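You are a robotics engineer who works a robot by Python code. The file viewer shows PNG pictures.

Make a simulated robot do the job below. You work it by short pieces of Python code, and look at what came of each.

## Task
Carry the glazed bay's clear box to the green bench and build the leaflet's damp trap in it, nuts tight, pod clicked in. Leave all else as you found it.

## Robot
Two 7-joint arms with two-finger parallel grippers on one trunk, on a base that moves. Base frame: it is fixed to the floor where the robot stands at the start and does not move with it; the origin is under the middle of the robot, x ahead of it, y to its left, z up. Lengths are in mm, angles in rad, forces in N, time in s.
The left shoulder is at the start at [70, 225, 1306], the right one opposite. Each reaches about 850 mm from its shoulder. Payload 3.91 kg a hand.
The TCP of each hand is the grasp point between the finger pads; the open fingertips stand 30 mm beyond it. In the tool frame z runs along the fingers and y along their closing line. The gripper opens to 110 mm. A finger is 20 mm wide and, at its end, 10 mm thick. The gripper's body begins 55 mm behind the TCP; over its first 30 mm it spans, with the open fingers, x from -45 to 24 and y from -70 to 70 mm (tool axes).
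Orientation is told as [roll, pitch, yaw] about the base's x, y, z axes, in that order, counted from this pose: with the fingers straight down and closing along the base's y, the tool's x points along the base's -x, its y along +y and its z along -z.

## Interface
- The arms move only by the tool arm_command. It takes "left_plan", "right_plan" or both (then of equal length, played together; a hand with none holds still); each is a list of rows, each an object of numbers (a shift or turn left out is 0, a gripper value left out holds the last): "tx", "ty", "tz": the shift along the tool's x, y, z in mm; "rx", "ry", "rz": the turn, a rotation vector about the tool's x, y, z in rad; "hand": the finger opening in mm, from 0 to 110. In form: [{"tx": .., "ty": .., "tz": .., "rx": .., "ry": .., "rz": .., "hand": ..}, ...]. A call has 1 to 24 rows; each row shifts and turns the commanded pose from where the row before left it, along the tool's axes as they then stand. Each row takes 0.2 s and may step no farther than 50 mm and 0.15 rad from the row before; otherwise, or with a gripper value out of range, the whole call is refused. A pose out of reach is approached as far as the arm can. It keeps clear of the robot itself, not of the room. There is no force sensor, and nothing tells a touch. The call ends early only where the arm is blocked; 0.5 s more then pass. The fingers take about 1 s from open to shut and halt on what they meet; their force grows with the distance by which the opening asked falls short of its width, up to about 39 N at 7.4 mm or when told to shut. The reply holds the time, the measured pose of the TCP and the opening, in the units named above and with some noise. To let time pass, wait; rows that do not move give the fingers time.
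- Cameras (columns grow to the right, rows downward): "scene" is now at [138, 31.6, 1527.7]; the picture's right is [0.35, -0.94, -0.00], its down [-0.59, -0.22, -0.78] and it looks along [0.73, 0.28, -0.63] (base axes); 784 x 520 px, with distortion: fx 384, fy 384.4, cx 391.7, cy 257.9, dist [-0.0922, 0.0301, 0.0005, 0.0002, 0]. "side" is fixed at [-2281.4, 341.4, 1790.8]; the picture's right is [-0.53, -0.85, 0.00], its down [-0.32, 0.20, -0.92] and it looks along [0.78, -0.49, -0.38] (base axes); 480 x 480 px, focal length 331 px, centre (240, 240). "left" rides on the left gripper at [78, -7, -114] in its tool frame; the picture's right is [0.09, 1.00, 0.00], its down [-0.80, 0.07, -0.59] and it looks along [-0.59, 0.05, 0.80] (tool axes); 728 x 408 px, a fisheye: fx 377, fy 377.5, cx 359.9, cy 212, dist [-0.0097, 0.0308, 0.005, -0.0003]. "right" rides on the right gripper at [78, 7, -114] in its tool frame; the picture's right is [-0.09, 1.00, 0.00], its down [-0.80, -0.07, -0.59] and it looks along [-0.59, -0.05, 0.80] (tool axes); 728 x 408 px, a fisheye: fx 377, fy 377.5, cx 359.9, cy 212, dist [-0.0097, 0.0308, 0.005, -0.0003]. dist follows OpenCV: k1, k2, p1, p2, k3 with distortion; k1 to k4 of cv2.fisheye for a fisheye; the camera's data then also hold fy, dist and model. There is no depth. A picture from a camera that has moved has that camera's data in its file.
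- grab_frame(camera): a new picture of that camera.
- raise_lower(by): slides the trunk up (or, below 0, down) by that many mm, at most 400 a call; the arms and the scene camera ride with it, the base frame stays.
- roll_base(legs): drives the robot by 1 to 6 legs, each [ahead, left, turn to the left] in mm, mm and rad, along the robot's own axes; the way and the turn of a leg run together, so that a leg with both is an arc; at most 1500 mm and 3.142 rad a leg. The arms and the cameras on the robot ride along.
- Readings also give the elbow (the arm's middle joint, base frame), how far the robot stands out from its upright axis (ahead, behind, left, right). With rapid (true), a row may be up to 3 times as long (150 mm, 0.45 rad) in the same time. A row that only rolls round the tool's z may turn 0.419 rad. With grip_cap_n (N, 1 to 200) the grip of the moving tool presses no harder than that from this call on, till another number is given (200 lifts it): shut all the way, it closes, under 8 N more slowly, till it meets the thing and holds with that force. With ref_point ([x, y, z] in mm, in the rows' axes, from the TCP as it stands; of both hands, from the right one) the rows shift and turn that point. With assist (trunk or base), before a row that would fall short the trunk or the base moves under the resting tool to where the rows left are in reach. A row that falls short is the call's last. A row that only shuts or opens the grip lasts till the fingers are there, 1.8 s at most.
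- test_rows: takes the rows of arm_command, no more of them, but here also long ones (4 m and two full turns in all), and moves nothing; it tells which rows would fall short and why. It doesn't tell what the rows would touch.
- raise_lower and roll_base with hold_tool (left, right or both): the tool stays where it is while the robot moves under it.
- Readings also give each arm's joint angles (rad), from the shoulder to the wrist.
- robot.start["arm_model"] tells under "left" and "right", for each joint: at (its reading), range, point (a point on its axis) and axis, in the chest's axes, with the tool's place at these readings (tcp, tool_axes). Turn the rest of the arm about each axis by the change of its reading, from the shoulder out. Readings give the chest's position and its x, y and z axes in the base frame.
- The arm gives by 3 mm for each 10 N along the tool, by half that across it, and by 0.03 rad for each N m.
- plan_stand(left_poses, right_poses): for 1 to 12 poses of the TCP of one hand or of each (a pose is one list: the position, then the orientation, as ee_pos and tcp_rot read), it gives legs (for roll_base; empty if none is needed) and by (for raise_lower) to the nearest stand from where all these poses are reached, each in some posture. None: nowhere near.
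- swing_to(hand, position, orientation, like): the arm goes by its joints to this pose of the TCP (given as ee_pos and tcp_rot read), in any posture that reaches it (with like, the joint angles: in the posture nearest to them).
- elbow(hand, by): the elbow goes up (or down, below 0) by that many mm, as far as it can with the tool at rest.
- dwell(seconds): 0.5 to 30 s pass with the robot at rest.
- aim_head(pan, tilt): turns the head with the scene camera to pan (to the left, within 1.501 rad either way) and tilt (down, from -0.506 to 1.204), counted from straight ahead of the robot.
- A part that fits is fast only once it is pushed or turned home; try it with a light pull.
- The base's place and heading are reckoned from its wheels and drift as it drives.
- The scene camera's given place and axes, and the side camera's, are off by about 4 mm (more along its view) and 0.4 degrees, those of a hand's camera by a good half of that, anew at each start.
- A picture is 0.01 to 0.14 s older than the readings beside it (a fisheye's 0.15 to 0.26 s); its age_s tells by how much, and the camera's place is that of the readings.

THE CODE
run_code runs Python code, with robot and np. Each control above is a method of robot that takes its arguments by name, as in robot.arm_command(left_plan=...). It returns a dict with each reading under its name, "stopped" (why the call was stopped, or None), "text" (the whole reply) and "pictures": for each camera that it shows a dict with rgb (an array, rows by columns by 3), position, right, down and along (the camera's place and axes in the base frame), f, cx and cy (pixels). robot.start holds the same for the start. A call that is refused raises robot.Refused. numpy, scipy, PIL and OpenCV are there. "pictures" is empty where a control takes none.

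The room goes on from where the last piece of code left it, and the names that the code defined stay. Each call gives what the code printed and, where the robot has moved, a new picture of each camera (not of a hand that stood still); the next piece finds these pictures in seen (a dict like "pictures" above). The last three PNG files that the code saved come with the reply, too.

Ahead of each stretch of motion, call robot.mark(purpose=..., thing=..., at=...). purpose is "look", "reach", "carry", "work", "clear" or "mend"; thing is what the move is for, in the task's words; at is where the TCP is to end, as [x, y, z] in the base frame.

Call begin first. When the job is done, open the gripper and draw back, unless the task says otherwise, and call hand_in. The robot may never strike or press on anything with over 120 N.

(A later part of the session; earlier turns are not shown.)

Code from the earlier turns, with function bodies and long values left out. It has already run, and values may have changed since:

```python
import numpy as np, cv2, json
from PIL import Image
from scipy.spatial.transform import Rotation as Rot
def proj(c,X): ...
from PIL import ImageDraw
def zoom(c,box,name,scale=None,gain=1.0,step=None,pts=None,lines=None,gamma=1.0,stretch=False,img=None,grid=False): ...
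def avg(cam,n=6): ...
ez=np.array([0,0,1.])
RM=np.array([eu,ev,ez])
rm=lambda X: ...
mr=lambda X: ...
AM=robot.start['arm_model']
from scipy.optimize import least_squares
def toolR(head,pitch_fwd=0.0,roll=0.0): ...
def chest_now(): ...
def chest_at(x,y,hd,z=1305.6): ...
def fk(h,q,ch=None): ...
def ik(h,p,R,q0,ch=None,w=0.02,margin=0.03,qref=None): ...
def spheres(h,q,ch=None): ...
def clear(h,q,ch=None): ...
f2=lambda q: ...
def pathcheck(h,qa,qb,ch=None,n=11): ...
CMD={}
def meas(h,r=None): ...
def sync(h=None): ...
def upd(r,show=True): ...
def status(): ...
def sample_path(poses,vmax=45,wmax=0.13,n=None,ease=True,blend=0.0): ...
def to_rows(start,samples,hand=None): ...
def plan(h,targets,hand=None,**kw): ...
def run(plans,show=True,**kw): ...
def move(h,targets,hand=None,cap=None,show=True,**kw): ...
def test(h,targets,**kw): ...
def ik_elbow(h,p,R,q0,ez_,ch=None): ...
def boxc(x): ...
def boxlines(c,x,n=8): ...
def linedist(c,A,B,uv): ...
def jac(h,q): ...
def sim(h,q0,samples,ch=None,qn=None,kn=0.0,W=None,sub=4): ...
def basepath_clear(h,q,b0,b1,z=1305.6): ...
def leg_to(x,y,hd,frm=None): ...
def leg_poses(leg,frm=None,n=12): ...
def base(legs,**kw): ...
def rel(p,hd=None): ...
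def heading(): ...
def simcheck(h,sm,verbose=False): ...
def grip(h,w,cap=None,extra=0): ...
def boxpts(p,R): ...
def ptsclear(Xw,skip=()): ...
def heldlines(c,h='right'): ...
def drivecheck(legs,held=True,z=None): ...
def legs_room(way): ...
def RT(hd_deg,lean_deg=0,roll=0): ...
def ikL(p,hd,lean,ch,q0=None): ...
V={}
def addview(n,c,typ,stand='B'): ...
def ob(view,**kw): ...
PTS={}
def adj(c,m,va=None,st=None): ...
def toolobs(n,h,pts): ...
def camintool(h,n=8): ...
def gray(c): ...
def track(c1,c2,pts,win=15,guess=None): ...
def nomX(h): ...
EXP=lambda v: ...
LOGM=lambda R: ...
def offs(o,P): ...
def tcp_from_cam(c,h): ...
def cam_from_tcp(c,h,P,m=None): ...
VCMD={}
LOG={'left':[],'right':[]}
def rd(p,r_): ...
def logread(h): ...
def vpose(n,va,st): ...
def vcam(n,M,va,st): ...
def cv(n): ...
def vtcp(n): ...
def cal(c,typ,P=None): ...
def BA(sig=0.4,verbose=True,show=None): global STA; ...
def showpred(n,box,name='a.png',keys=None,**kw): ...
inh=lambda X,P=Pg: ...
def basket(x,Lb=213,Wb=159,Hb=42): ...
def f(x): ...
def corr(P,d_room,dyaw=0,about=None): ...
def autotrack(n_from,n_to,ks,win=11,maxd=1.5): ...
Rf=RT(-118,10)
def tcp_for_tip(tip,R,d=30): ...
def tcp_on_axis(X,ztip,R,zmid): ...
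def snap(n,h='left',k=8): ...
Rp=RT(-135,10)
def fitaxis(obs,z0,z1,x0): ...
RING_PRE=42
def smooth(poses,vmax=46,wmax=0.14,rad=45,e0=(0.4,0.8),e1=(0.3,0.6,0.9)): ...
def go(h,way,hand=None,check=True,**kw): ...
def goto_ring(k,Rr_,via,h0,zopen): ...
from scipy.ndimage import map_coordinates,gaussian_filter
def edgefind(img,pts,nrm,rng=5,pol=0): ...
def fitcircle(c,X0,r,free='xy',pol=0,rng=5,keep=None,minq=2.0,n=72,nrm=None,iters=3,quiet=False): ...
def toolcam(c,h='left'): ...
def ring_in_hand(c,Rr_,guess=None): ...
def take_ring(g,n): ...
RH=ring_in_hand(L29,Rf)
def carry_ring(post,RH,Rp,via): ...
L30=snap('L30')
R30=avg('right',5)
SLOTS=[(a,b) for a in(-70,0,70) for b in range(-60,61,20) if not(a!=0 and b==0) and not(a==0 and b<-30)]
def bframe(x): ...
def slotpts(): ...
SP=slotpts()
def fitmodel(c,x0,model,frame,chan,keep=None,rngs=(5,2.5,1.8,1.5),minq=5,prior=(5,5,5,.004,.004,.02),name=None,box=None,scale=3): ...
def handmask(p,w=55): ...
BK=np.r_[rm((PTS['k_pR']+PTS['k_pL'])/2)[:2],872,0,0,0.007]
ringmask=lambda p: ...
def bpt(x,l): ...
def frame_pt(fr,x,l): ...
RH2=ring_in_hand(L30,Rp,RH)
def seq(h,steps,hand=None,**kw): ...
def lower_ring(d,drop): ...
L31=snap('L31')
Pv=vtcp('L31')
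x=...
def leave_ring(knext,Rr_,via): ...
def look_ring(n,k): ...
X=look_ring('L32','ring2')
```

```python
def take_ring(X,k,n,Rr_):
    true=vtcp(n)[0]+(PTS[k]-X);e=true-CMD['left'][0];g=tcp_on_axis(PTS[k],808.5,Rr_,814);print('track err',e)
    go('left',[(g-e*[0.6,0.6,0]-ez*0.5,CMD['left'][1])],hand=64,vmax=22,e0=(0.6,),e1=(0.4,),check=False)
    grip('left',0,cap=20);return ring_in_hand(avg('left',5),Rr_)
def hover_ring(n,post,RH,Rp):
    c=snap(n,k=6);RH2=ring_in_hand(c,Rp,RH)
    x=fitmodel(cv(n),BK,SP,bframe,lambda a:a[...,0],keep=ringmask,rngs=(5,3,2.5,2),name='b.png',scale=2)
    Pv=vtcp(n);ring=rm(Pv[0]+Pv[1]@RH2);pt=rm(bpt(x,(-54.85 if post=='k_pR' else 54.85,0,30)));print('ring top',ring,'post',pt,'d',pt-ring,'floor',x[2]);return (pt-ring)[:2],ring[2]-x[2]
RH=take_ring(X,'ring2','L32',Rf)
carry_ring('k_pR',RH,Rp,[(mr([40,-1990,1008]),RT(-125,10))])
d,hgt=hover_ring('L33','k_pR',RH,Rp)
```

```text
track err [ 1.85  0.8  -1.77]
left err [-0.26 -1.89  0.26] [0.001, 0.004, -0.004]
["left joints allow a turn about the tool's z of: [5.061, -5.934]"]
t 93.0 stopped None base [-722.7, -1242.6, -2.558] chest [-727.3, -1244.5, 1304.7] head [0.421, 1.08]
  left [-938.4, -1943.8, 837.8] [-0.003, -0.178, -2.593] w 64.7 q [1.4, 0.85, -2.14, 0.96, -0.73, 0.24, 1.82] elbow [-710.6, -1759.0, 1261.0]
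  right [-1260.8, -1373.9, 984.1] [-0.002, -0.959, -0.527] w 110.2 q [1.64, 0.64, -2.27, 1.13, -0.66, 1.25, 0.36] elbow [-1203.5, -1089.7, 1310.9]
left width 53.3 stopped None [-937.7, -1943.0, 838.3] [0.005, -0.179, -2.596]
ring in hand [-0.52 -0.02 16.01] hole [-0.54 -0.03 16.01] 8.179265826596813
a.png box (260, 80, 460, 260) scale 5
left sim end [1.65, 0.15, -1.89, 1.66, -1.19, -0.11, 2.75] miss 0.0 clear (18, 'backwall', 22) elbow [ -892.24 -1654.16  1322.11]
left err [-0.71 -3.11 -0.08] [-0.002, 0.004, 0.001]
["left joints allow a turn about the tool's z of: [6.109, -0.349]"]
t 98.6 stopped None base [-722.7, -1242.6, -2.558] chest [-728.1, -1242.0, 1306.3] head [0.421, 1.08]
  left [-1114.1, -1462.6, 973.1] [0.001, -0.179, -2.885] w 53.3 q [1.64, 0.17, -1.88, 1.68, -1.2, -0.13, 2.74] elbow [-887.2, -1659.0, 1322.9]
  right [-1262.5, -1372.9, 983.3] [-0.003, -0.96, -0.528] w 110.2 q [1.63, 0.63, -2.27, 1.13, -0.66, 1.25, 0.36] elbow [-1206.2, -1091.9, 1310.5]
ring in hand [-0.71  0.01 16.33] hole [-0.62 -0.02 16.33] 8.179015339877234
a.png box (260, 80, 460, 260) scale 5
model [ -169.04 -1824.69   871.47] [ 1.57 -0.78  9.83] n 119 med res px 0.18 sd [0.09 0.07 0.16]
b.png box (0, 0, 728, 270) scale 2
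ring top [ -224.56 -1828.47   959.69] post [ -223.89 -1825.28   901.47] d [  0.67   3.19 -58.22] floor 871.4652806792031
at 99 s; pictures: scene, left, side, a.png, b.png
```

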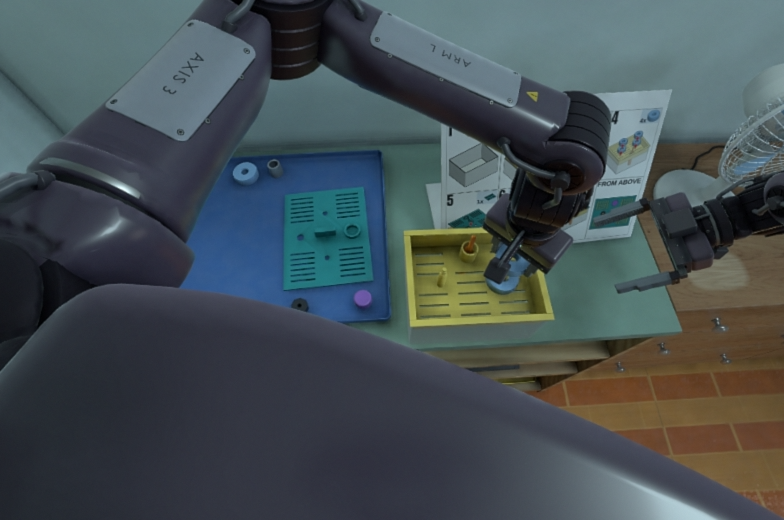

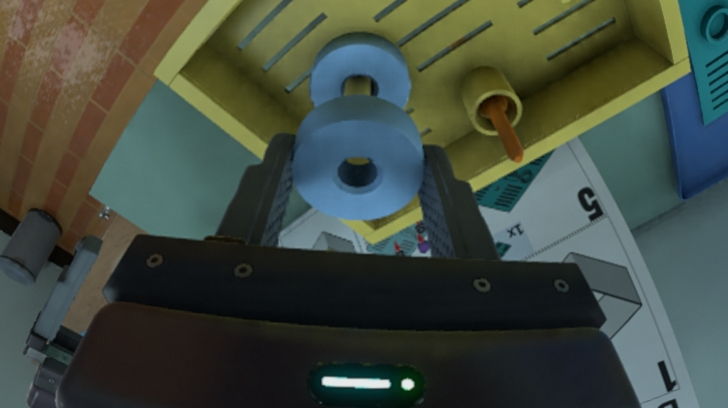

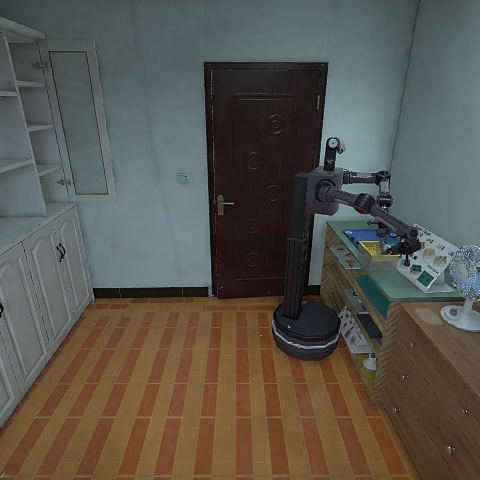

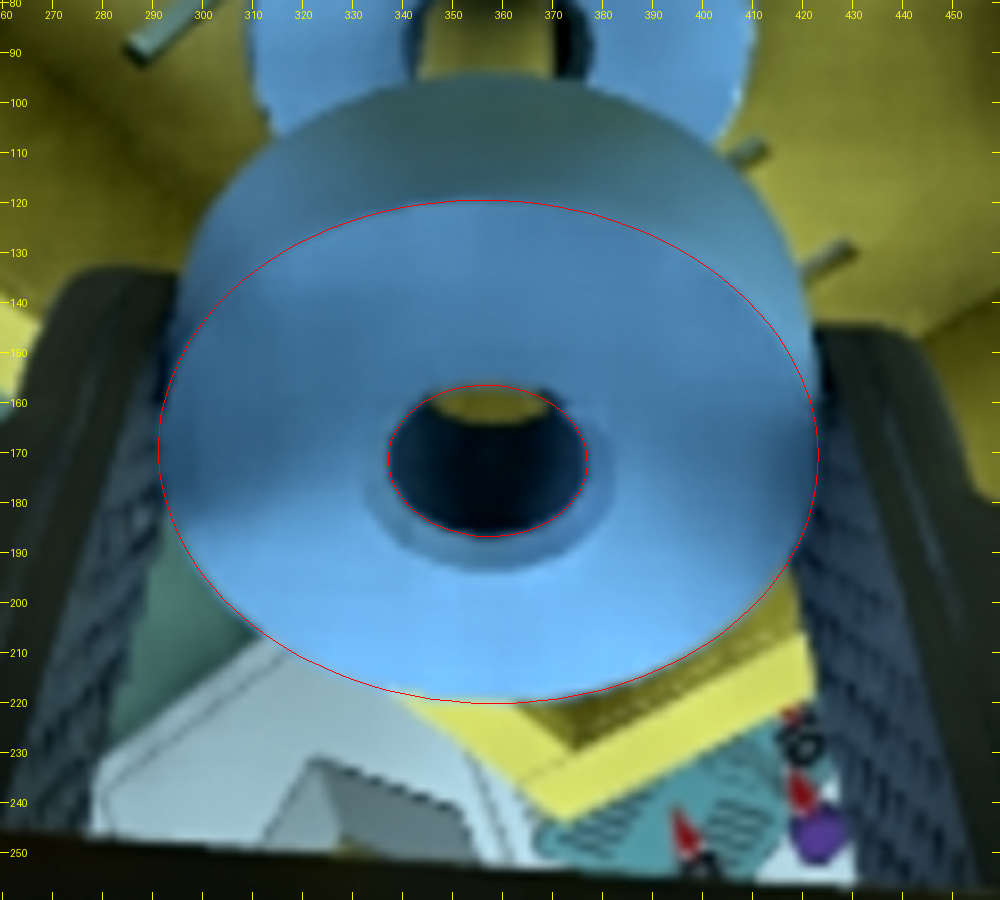

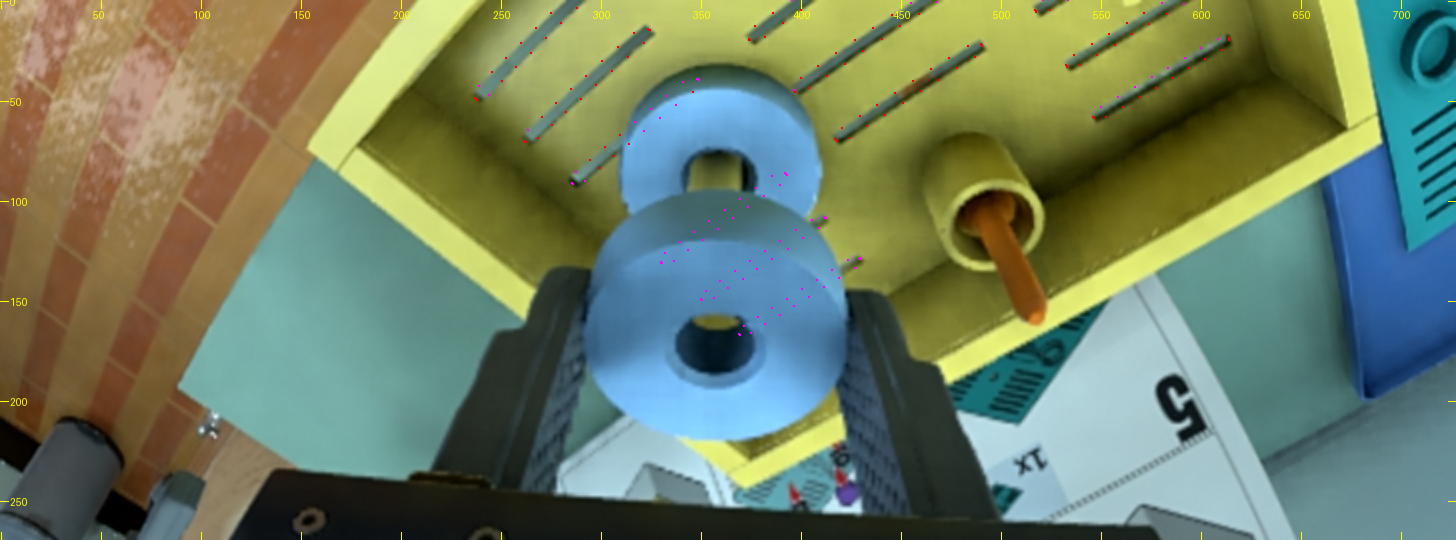

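```python
lower_ring((0.1,3.4),50)
def seated(n,post,RH):
    snap(n,k=5);RH2=ring_in_hand(V[n][0],Rp,RH)
    x=fitmodel(cv(n),BK,SP,bframe,lambda a:a[...,0],keep=ringmask,rngs=(5,3,2.5,2))
    Pv=vtcp(n);print('ring top rel post base',rm(Pv[0]+Pv[1]@RH2)-rm(bpt(x,(-54.85 if post=='k_pR' else 54.85,0,0))))
seated('L34','k_pR',RH)
```

```text
left err [-0.22 -1.79  3.12] [-0.003, 0.004, 0.002]
["left joints allow a turn about the tool's z of: [6.109, -0.349]"]
t 100.2 stopped None base [-722.7, -1242.6, -2.558] chest [-726.5, -1242.0, 1306.1] head [0.421, 1.08]
  left [-1111.8, -1458.4, 926.3] [0.002, -0.179, -2.885] w 53.3 q [1.55, 0.14, -1.94, 1.61, -1.13, -0.21, 2.7] elbow [-894.7, -1647.3, 1293.4]
  right [-1260.9, -1371.8, 983.6] [-0.005, -0.96, -0.526] w 110.2 q [1.63, 0.63, -2.27, 1.13, -0.66, 1.25, 0.36] elbow [-1206.2, -1091.9, 1310.5]
ring in hand [-0.91 -0.05 16.59] hole [-0.87  0.23 16.59] 8.413082592552067
a.png box (260, 80, 460, 260) scale 5
model [ -169.56 -1823.09   869.67] [ 0.65 -1.06  3.92] n 149 med res px 0.22 sd [0.07 0.05 0.11]
ring top rel post base [-0.24  1.2  38.96]
at 100 s; pictures: scene, left, side, a.png
```

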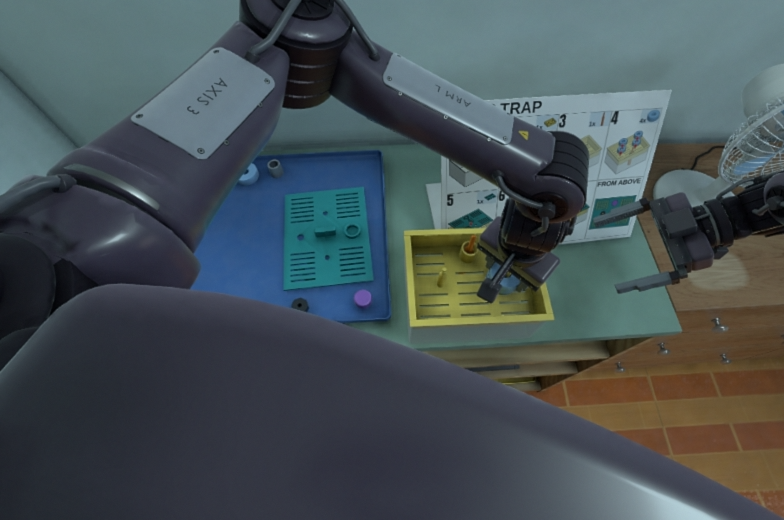

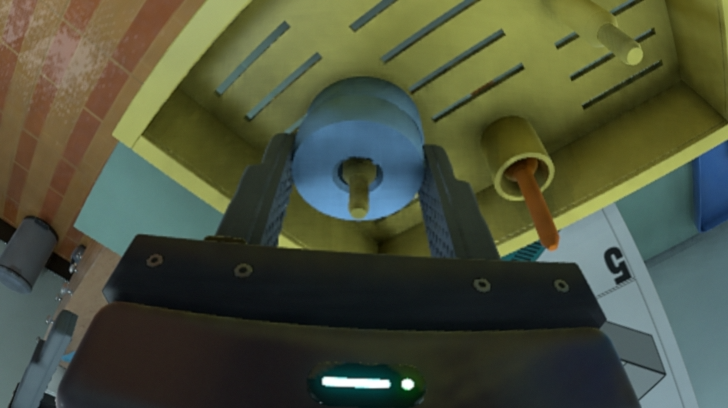

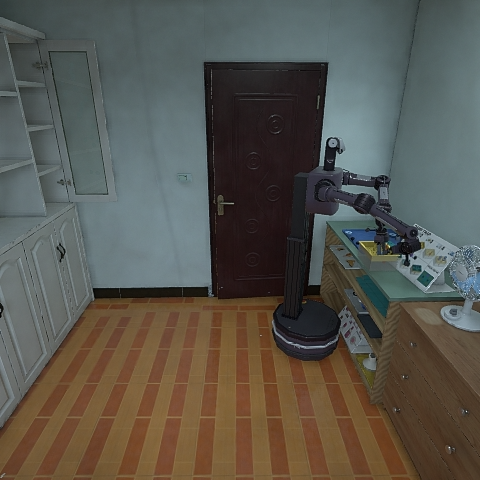

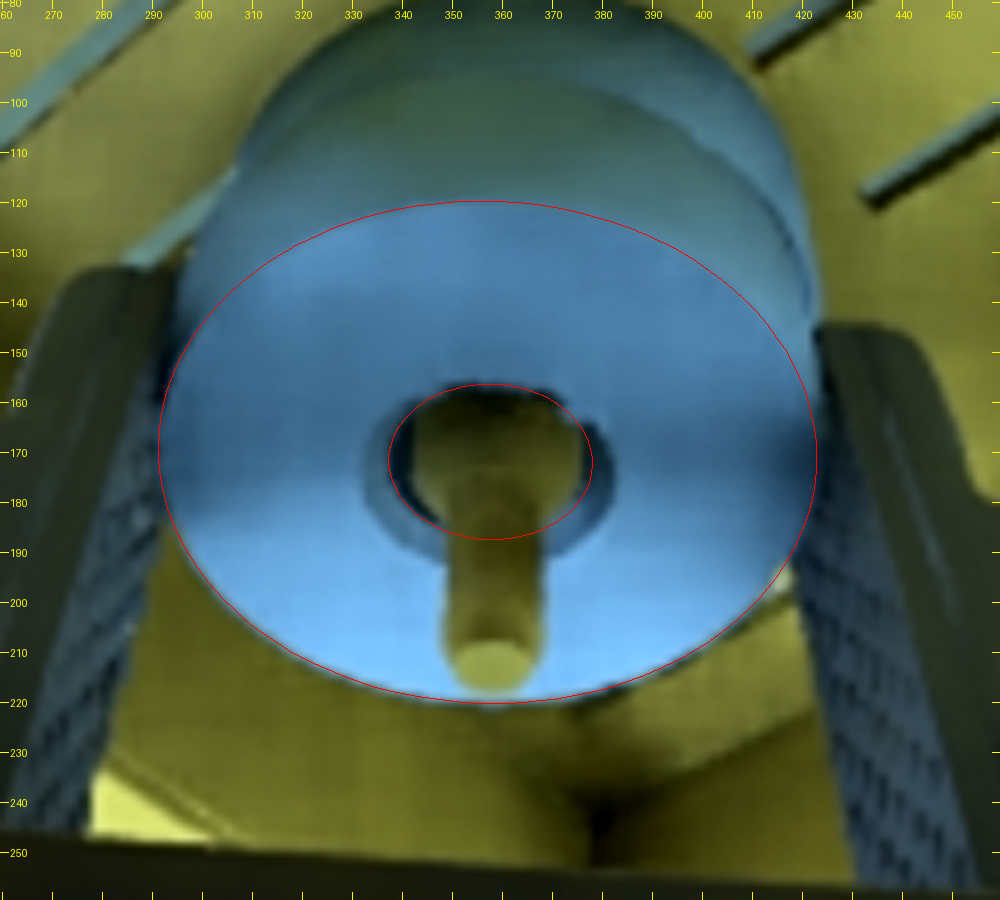

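```python
g=leave_ring('ring3',Rf,[(mr([90,-1960,1005]),RT(-125,10))])
X=look_ring('L35','ring3')
```

```text
left width 66.3 stopped None [-1111.7, -1458.6, 923.3] [0.002, -0.178, -2.885]
left sim end [1.47, 1.1, -2.14, 0.97, -0.79, 0.32, 1.58] miss 0.1 clear (30, 'backwall', 22) elbow [ -638.26 -1762.83  1282.24]
left err [-1.77 -1.19 -0.64] [0.002, 0.001, -0.003]
["left joints allow a turn about the tool's z of: [4.712, -1.571]"]
t 106.0 stopped None base [-722.7, -1242.6, -2.558] chest [-726.1, -1245.3, 1302.8] head [0.421, 1.08]
  left [-822.3, -1998.3, 879.2] [-0.002, -0.174, -2.592] w 70.3 q [1.51, 1.13, -2.17, 1.02, -0.79, 0.3, 1.59] elbow [-632.6, -1766.3, 1283.2]
  right [-1261.5, -1374.3, 983.9] [-0.003, -0.958, -0.527] w 110.2 q [1.64, 0.63, -2.27, 1.13, -0.66, 1.26, 0.36] elbow [-1205.4, -1090.3, 1307.6]
circle [  298.6  -2143.84   821.41] r 27.1 n 70 med res 0.79 px [358.72 120.94]
circle [  298.63 -2143.93   821.41] r 27.1 n 48 med res 0.42 px [358.86 121.06]
b.png box (200, 0, 520, 260) scale 3
at 106 s; pictures: scene, left, side, b.png
```

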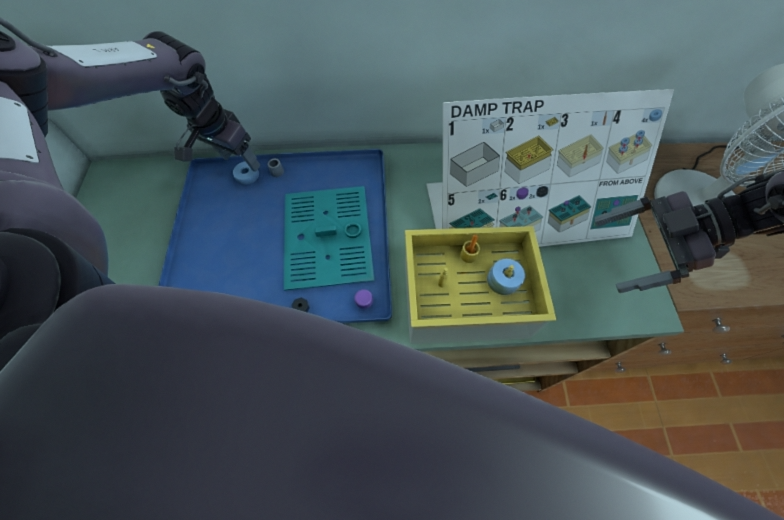

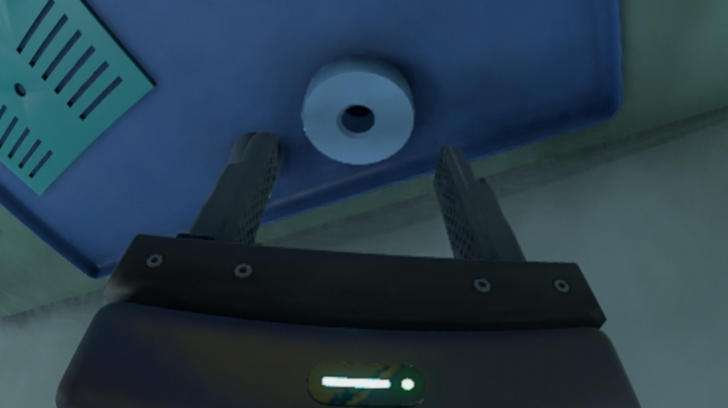

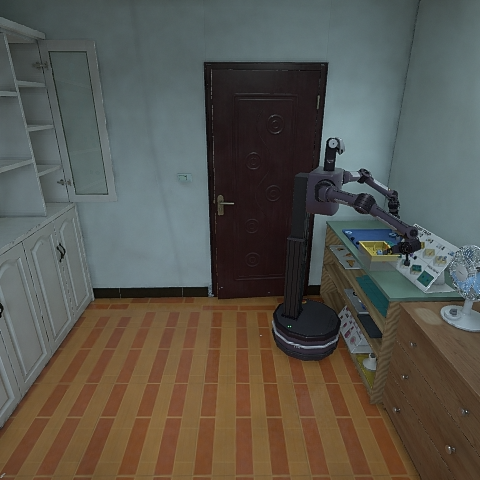

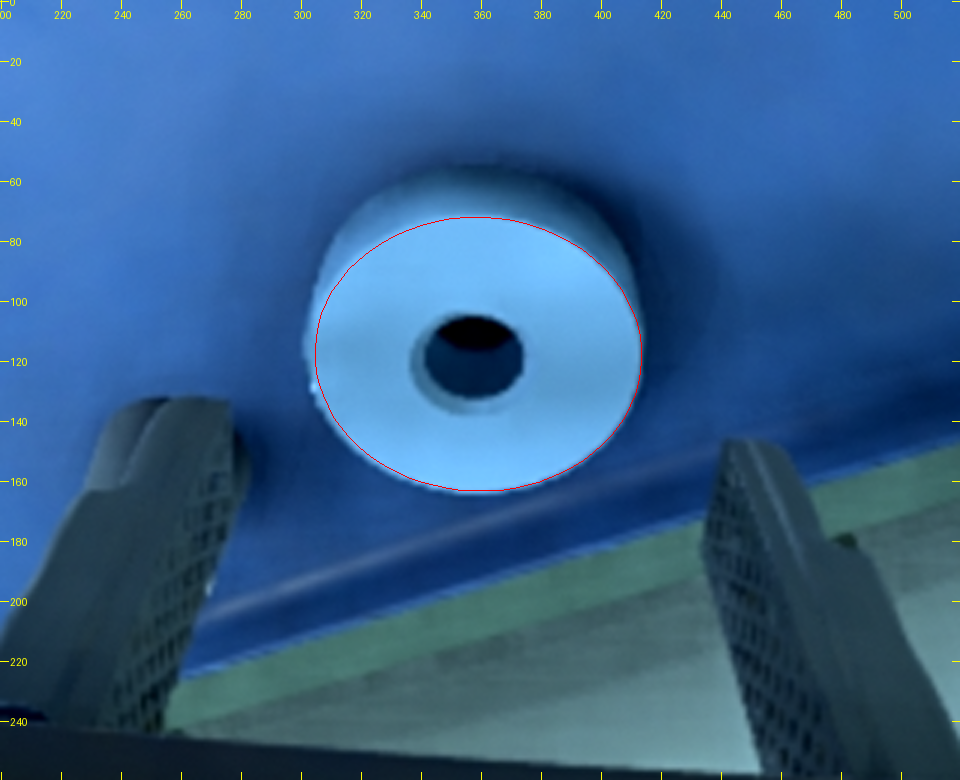

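```python
X,_=fitcircle(cv('L35'),X,27.1,'xyr',pol=-1,rng=4)
RH=take_ring(X,'ring3','L35',Rf)
carry_ring('k_pL',RH,Rp,[(mr([110,-1985,1003]),RT(-125,10))])
d,hgt=hover_ring('L36','k_pL',RH,Rp)
```

```text
circle [  297.98 -2143.77   821.41] r 27.65 n 69 med res 0.14 px [357.53 121.21]
track err [ 0.8  -0.34 -0.02]
left err [-2.01 -1.72 -2.44] [-0.0, 0.006, -0.003]
["left joints allow a turn about the tool's z of: [4.887, -6.109]"]
t 107.3 stopped None base [-722.7, -1242.6, -2.558] chest [-726.2, -1245.2, 1302.8] head [0.421, 1.08]
  left [-823.0, -1998.6, 835.1] [-0.003, -0.18, -2.592] w 65.3 q [1.36, 1.05, -2.14, 0.91, -0.68, 0.34, 1.62] elbow [-649.2, -1762.6, 1259.0]
  right [-1261.7, -1374.3, 984.0] [-0.004, -0.958, -0.527] w 110.2 q [1.64, 0.64, -2.27, 1.13, -0.66, 1.25, 0.36] elbow [-1204.9, -1092.9, 1308.7]
left width 54.7 stopped None [-823.3, -2000.6, 836.1] [-0.004, -0.175, -2.591]
ring in hand [ 1.09  0.05 14.84] hole [ 1.17  0.03 14.84] 8.2303561516961
a.png box (260, 80, 460, 260) scale 5
left sim end [1.66, 0.49, -1.92, 2.03, -1.2, -0.22, 2.75] miss 0.0 clear (20, 'bench', 26) elbow [ -814.97 -1722.21  1321.49]
left err [-0.24  0.02 -2.91] [-0.002, -0.002, -0.0]
["left joints allow a turn about the tool's z of: [5.934, -0.349]"]
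t 112.9 stopped None base [-722.7, -1242.6, -2.558] chest [-726.8, -1242.3, 1303.9] head [0.421, 1.08]
  left [-1020.5, -1514.7, 969.4] [0.003, -0.173, -2.887] w 54.7 q [1.67, 0.49, -1.93, 2.05, -1.19, -0.23, 2.76] elbow [-816.3, -1719.5, 1322.8]
  right [-1262.0, -1372.2, 982.8] [-0.005, -0.958, -0.527] w 110.2 q [1.64, 0.64, -2.27, 1.13, -0.66, 1.25, 0.36] elbow [-1205.8, -1090.2, 1306.7]
ring in hand [ 1.13  0.08 14.82] hole [ 1.16  0.02 14.82] 8.124254119523657
a.png box (260, 80, 460, 260) scale 5
model [ -168.74 -1824.89   869.67] [ 3.36 -2.62  5.32] n 174 med res px 0.18 sd [0.09 0.04 0.15]
b.png box (0, 0, 728, 270) scale 2
ring top [ -114.93 -1824.29   954.05] post [ -113.91 -1824.72   899.7 ] d [  1.02  -0.44 -54.35] floor 869.6657112203532
at 113 s; pictures: scene, left, side, a.png, b.png
```

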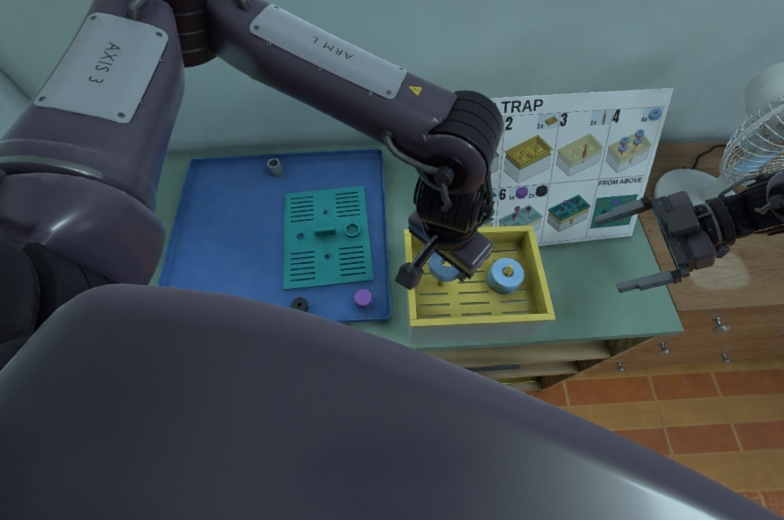

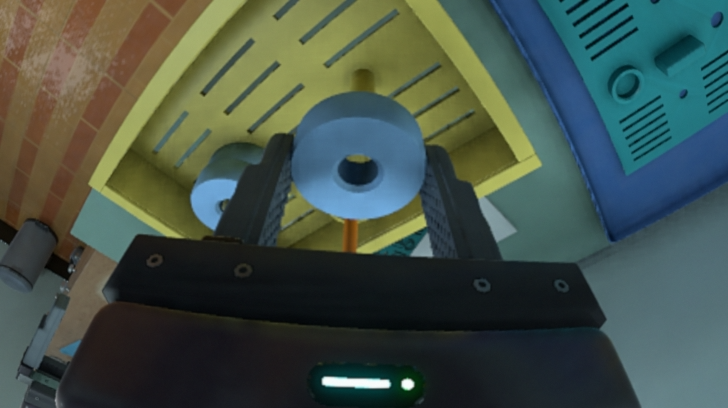

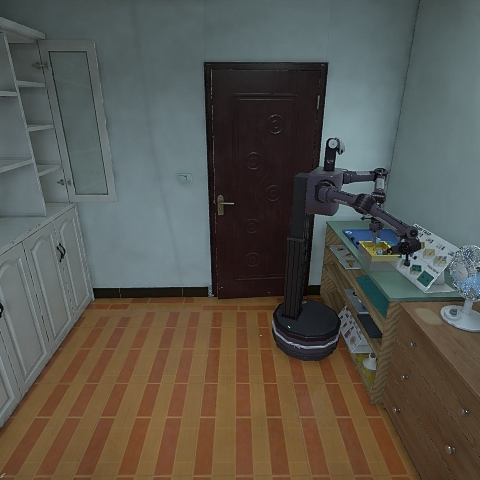

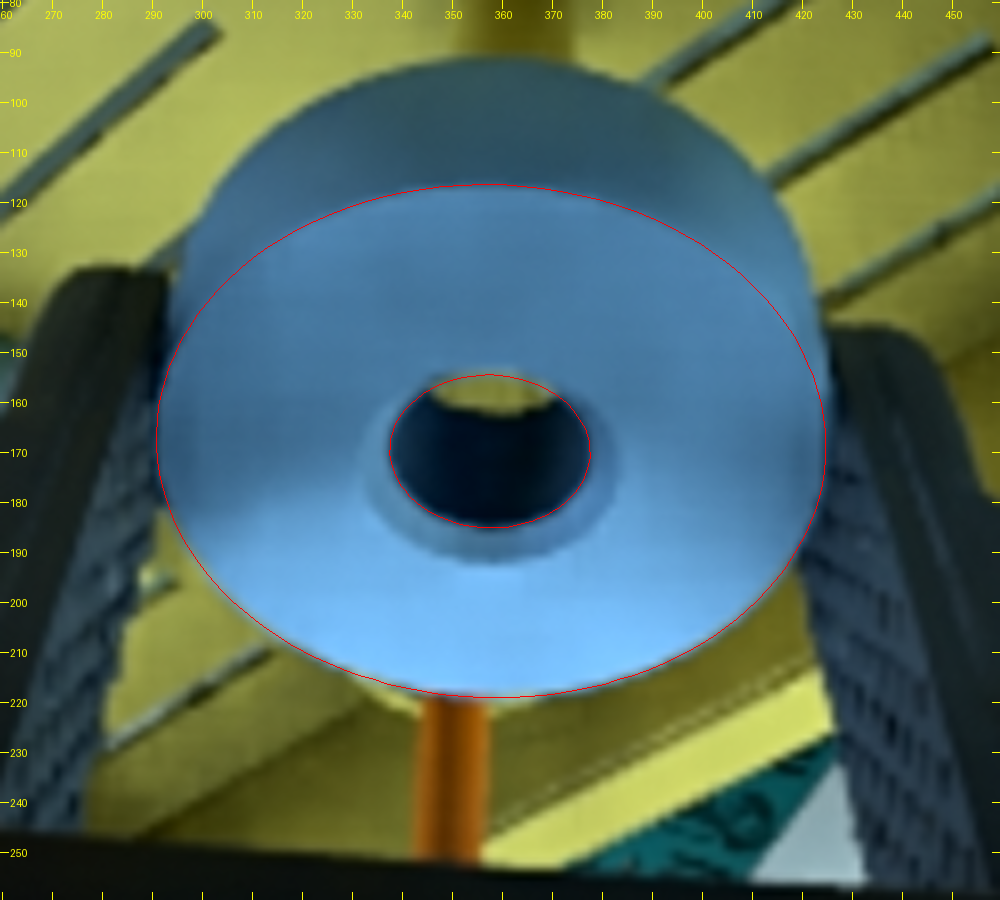

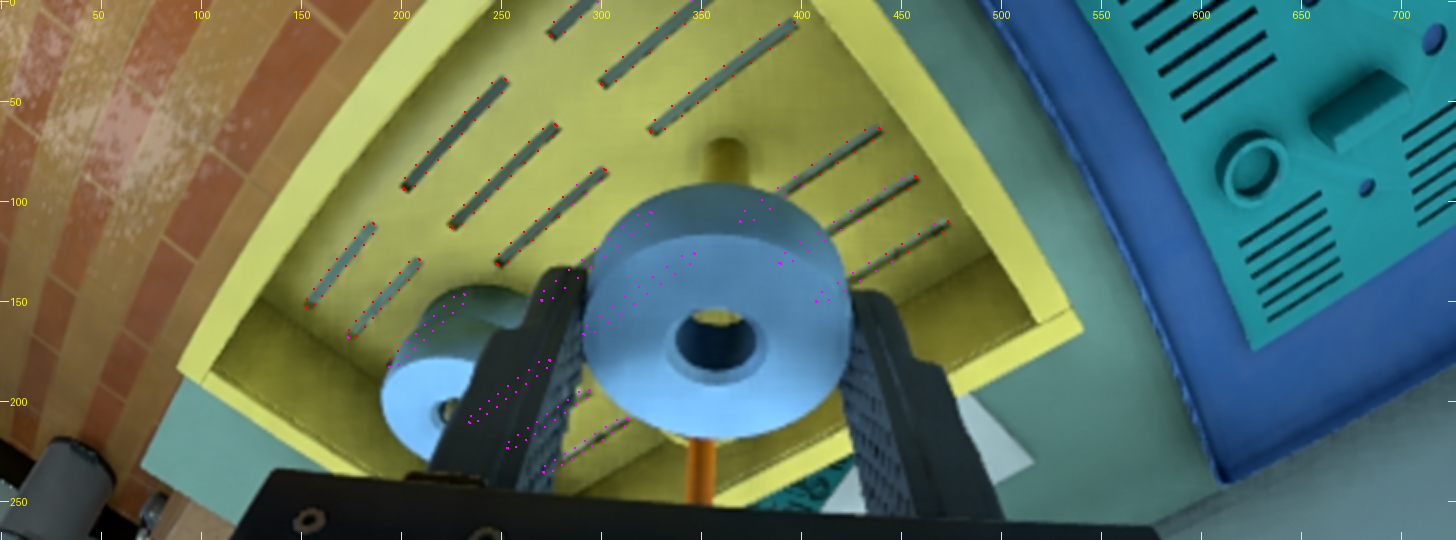

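```python
lower_ring((0.8,-0.3),65.5)
seated('L37','k_pL',RH)
```

```text
left err [-0.28  1.28  1.09] [-0.004, -0.003, 0.0]
["left joints allow a turn about the tool's z of: [5.934, -0.349]"]
t 114.7 stopped None base [-722.7, -1242.6, -2.558] chest [-727.2, -1242.8, 1304.2] head [0.421, 1.08]
  left [-1020.0, -1514.1, 907.9] [0.005, -0.173, -2.887] w 54.7 q [1.55, 0.46, -2.02, 1.94, -1.07, -0.34, 2.68] elbow [-823.0, -1717.4, 1287.2]
  right [-1261.9, -1372.2, 982.8] [-0.005, -0.958, -0.527] w 110.2 q [1.64, 0.64, -2.27, 1.13, -0.66, 1.25, 0.36] elbow [-1205.2, -1091.9, 1308.6]
ring in hand [ 1.1   0.07 14.83] hole [ 1.5   0.17 14.83] 8.409395661509109
a.png box (260, 80, 460, 260) scale 5
model [ -168.99 -1823.45   869.01] [ 3.03 -1.43  4.43] n 142 med res px 0.16 sd [0.08 0.03 0.12]
ring top rel post base [-0.08 -0.35 24.08]
at 115 s; pictures: scene, left, side, a.png
```

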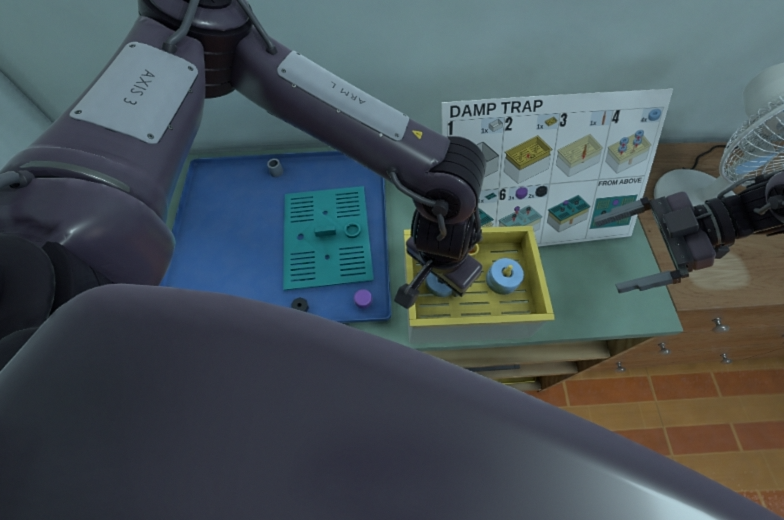

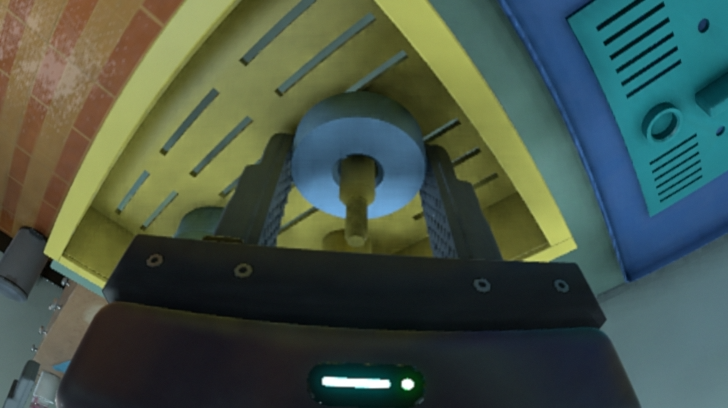

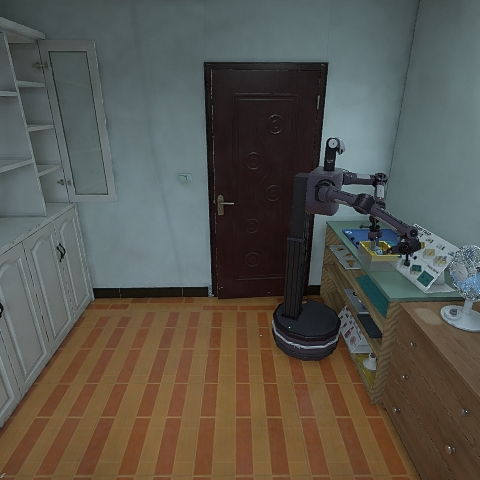

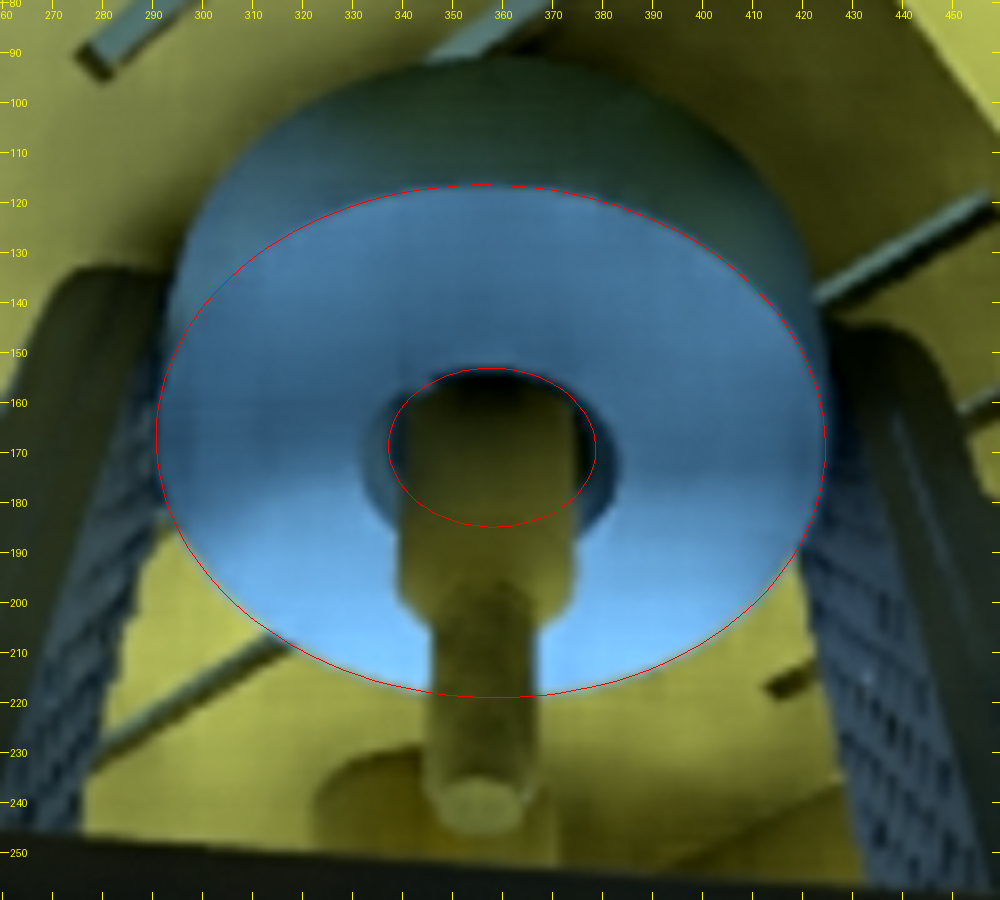

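```python
seq('left',[(corr(CMD['left'],[0,0,-5]),1)])
seated('L38','k_pL',RH)
Rf4=RT(-135,10)
g=leave_ring('ringF',Rf4,[(mr([200,-1810,1000]),RT(-135,10))])
X=look_ring('L39','ringF')
```

```text
left err [ 0.62 -0.22  1.49] [0.002, 0.002, 0.001]
["left joints allow a turn about the tool's z of: [5.934, -0.524]"]
t 115.1 stopped None base [-722.7, -1242.6, -2.558] chest [-726.8, -1242.5, 1304.4] head [0.421, 1.08]
  left [-1019.1, -1515.6, 903.3] [-0.003, -0.176, -2.885] w 54.7 q [1.54, 0.46, -2.03, 1.94, -1.05, -0.35, 2.66] elbow [-825.9, -1715.8, 1286.9]
  right [-1261.7, -1372.0, 983.1] [-0.005, -0.958, -0.526] w 110.2 q [1.64, 0.63, -2.27, 1.13, -0.66, 1.25, 0.36] elbow [-1205.2, -1091.9, 1308.6]
ring in hand [ 1.12  0.03 14.79] hole [ 1.55  0.23 14.79] 8.470073502763555
a.png box (260, 80, 460, 260) scale 5
model [ -168.56 -1822.94   870.39] [6.5  1.55 1.26] n 142 med res px 0.16 sd [0.07 0.04 0.1 ]
ring top rel post base [-0.21 -0.42 20.53]
left width 66.0 stopped None [-1017.9, -1516.6, 903.9] [-0.001, -0.174, -2.885]
left sim end [-1.14, 0.62, 0.9, 2.03, -1.22, -0.37, 0.75] miss 0.0 clear (44, 'bench', 26) elbow [ -379.68 -1505.05  1196.52]
left err [-249.83  130.53  129.36] [0.003, -0.002, -0.0]
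['left hand out of reach, approached as far as the arm can: row 8 (row 8: joint 4, 5 at its end (1 is at the shoulder); short by 23.0 mm and 0.0 rad)', "left joints allow a turn about the tool's z of: [5.411, -0.524]"]
t 119.3 stopped None base [-722.7, -1242.6, -2.558] chest [-725.7, -1243.1, 1305.9] head [0.421, 1.08]
  left [-853.0, -1603.3, 1009.2] [-0.002, -0.172, -2.886] w 69.7 q [1.17, 1.32, -1.31, 2.52, -1.46, -0.29, 2.41] elbow [-572.6, -1754.4, 1272.9]
  right [-1261.5, -1373.5, 983.2] [-0.004, -0.957, -0.528] w 110.2 q [1.64, 0.63, -2.28, 1.12, -0.65, 1.26, 0.37] elbow [-1203.1, -1092.4, 1308.0]
numpy/_core/fromnumeric.py:3860: RuntimeWarning: Mean of empty slice.
  return _methods._mean(a, axis=axis, dtype=dtype,
numpy/_core/_methods.py:144: RuntimeWarning: invalid value encountered in scalar divide
  ret = ret.dtype.type(ret / rcount)
circle [  353.12 -1803.86   822.05] r 27.1 n 0 med res nan px [ 657.24 -168.68]
circle [  353.12 -1803.86   822.05] r 27.1 n 0 med res nan px [ 657.24 -168.68]
b.png box (200, 0, 520, 260) scale 3
at 119 s; pictures: scene, left, side, a.png, b.png
```

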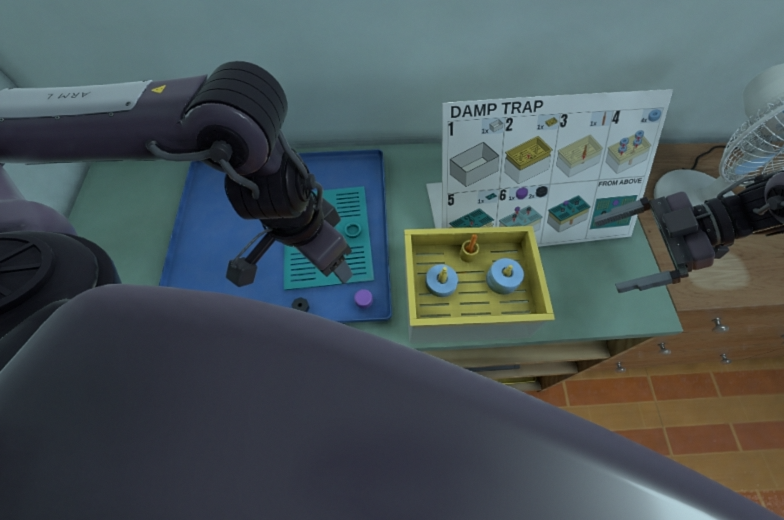

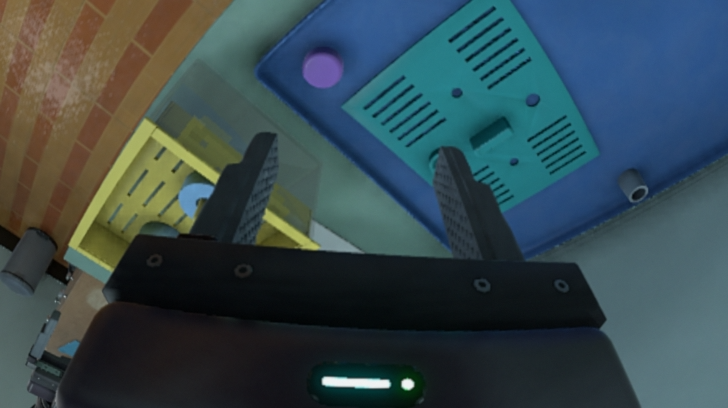

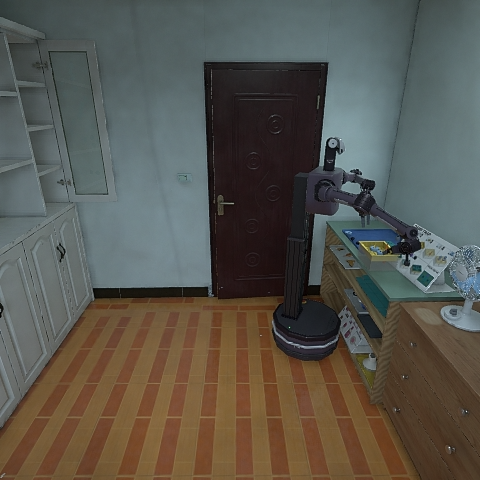

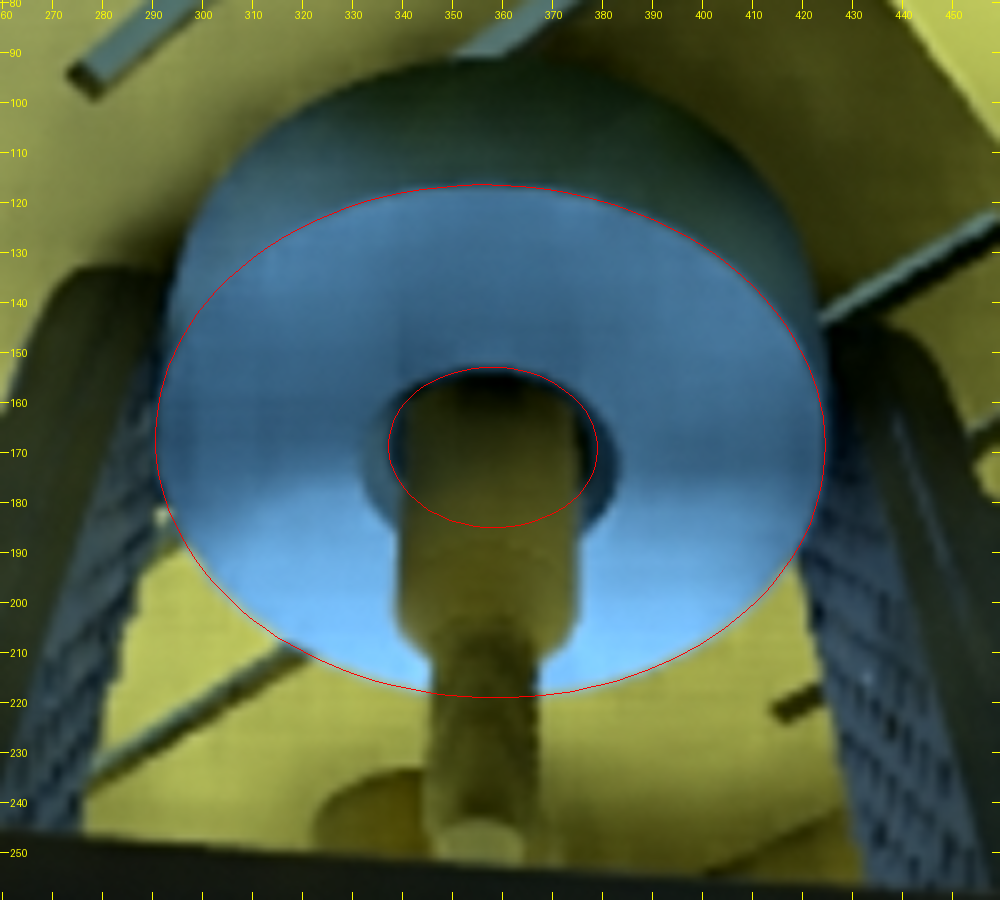

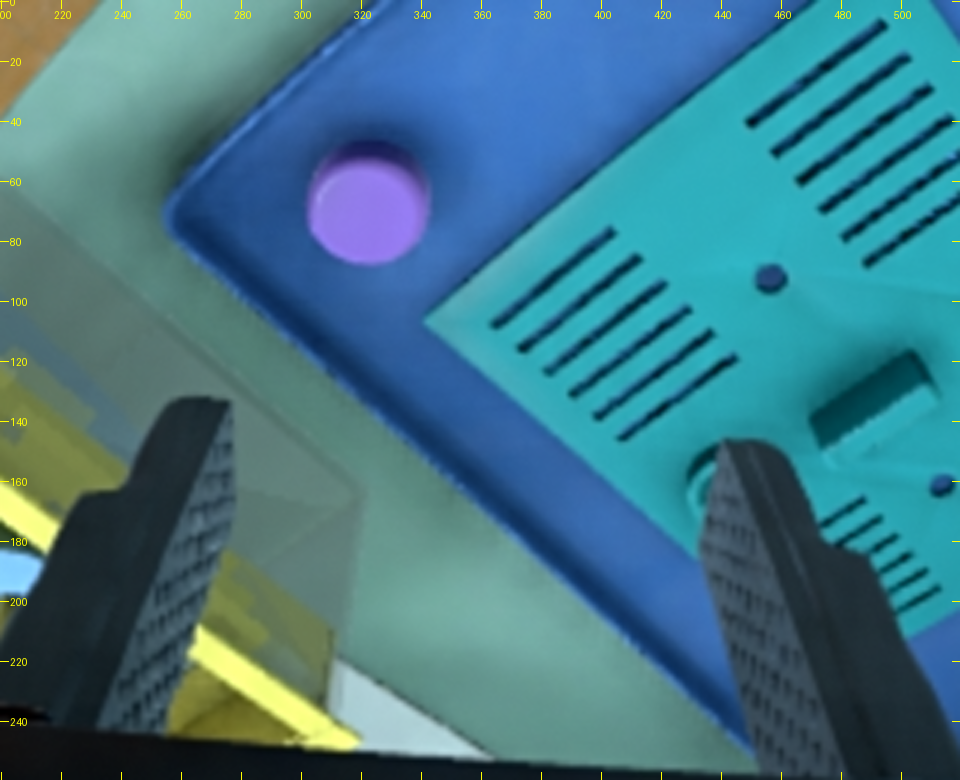

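```python
LOG['left'].pop();del VCMD['L39']
oldLOG=dict(left=list(LOG['left']))
for n in list(VCMD):
    if n.startswith('L'): del VCMD[n]
Pv=vtcp('L39');m=meas('left');CMD['left']=((Pv[0]+m[0])/2,Rot.from_matrix([Pv[1],m[1]]).mean().as_matrix());LOG['left']=[[CMD['left'],m],[CMD['left'],Pv]]
print(rm(CMD['left'][0]))
def margins(h,qs):
    rg=np.array(AM[h]['range']);q=np.array(qs);return np.minimum(q-rg[:,0],rg[:,1]-q).min(0)
g=tcp_on_axis(PTS['ringF'],808.5,Rf4,814);pre=g+ez*RING_PRE
for via in([],[(mr([200,-1900,930]),Rf4)],[(mr([150,-1930,950]),Rf4),(mr([310,-1900,900]),Rf4)]):
    sm=smooth([CMD['left']]+via+[(pre,Rf4),(g,Rf4)]);qs=simcheck('left',sm);print(margins('left',qs),rm(fk('left',qs[-1])[2][3]),robot.test_rows(left_plan=to_rows(CMD['left'],sm))['text'])
    print([f2(q[:5]) for q in qs[::2]])
```

```text
[   73.9  -1814.22  1009.91]
left sim end [-1.09, 0.62, 0.76, 1.93, -1.09, -0.4, 0.66] miss 0.0 clear (2, 'bench', 26) elbow [ -384.69 -1509.08  1184.31]
[0.01 1.02 1.53 0.   0.02 1.53 0.69] [  430.98 -1496.51  1184.31] every row is in reach
[[0.86, 1.37, -1.04, 2.51, -1.44], [-0.8, 1.18, 0.55, 2.48, -1.44], [-1.05, 0.81, 0.8, 2.35, -1.37], [-1.13, 0.65, 0.88, 2.15, -1.26], [-1.11, 0.62, 0.8, 1.96, -1.13]]
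left sim end [0.78, 1.9, -1.94, 2.0, -0.27, -0.09, 1.17] miss 0.0 clear (2, 'bench', 26) elbow [ -446.18 -1674.83  1357.24]
[1.83 0.56 0.62 0.03 0.07 1.7  0.71] [  461.71 -1670.61  1357.24] every row is in reach
[[1.14, 1.38, -1.32, 2.48, -1.39], [1.04, 1.59, -1.39, 2.34, -1.14], [0.95, 1.73, -1.49, 2.18, -0.89], [0.86, 1.92, -1.65, 2.18, -0.63], [0.79, 2.01, -1.85, 2.1, -0.38], [0.78, 1.9, -1.94, 2.0, -0.27]]
left sim end [0.78, 1.9, -1.94, 2.0, -0.27, -0.09, 1.17] miss 0.0 clear (2, 'bench', 26) elbow [ -446.14 -1674.79  1357.21]
[1.82 0.56 0.62 0.05 0.06 1.71 0.71] [  461.73 -1670.56  1357.21] every row is in reach
[[1.14, 1.36, -1.32, 2.46, -1.4], [1.08, 1.48, -1.36, 2.24, -1.21], [1.0, 1.62, -1.43, 2.09, -1.01], [0.91, 1.8, -1.54, 2.03, -0.78], [0.83, 1.97, -1.73, 2.07, -0.52], [0.78, 1.94, -1.91, 2.04, -0.3]]
at 119 s; pictures: scene, side
```

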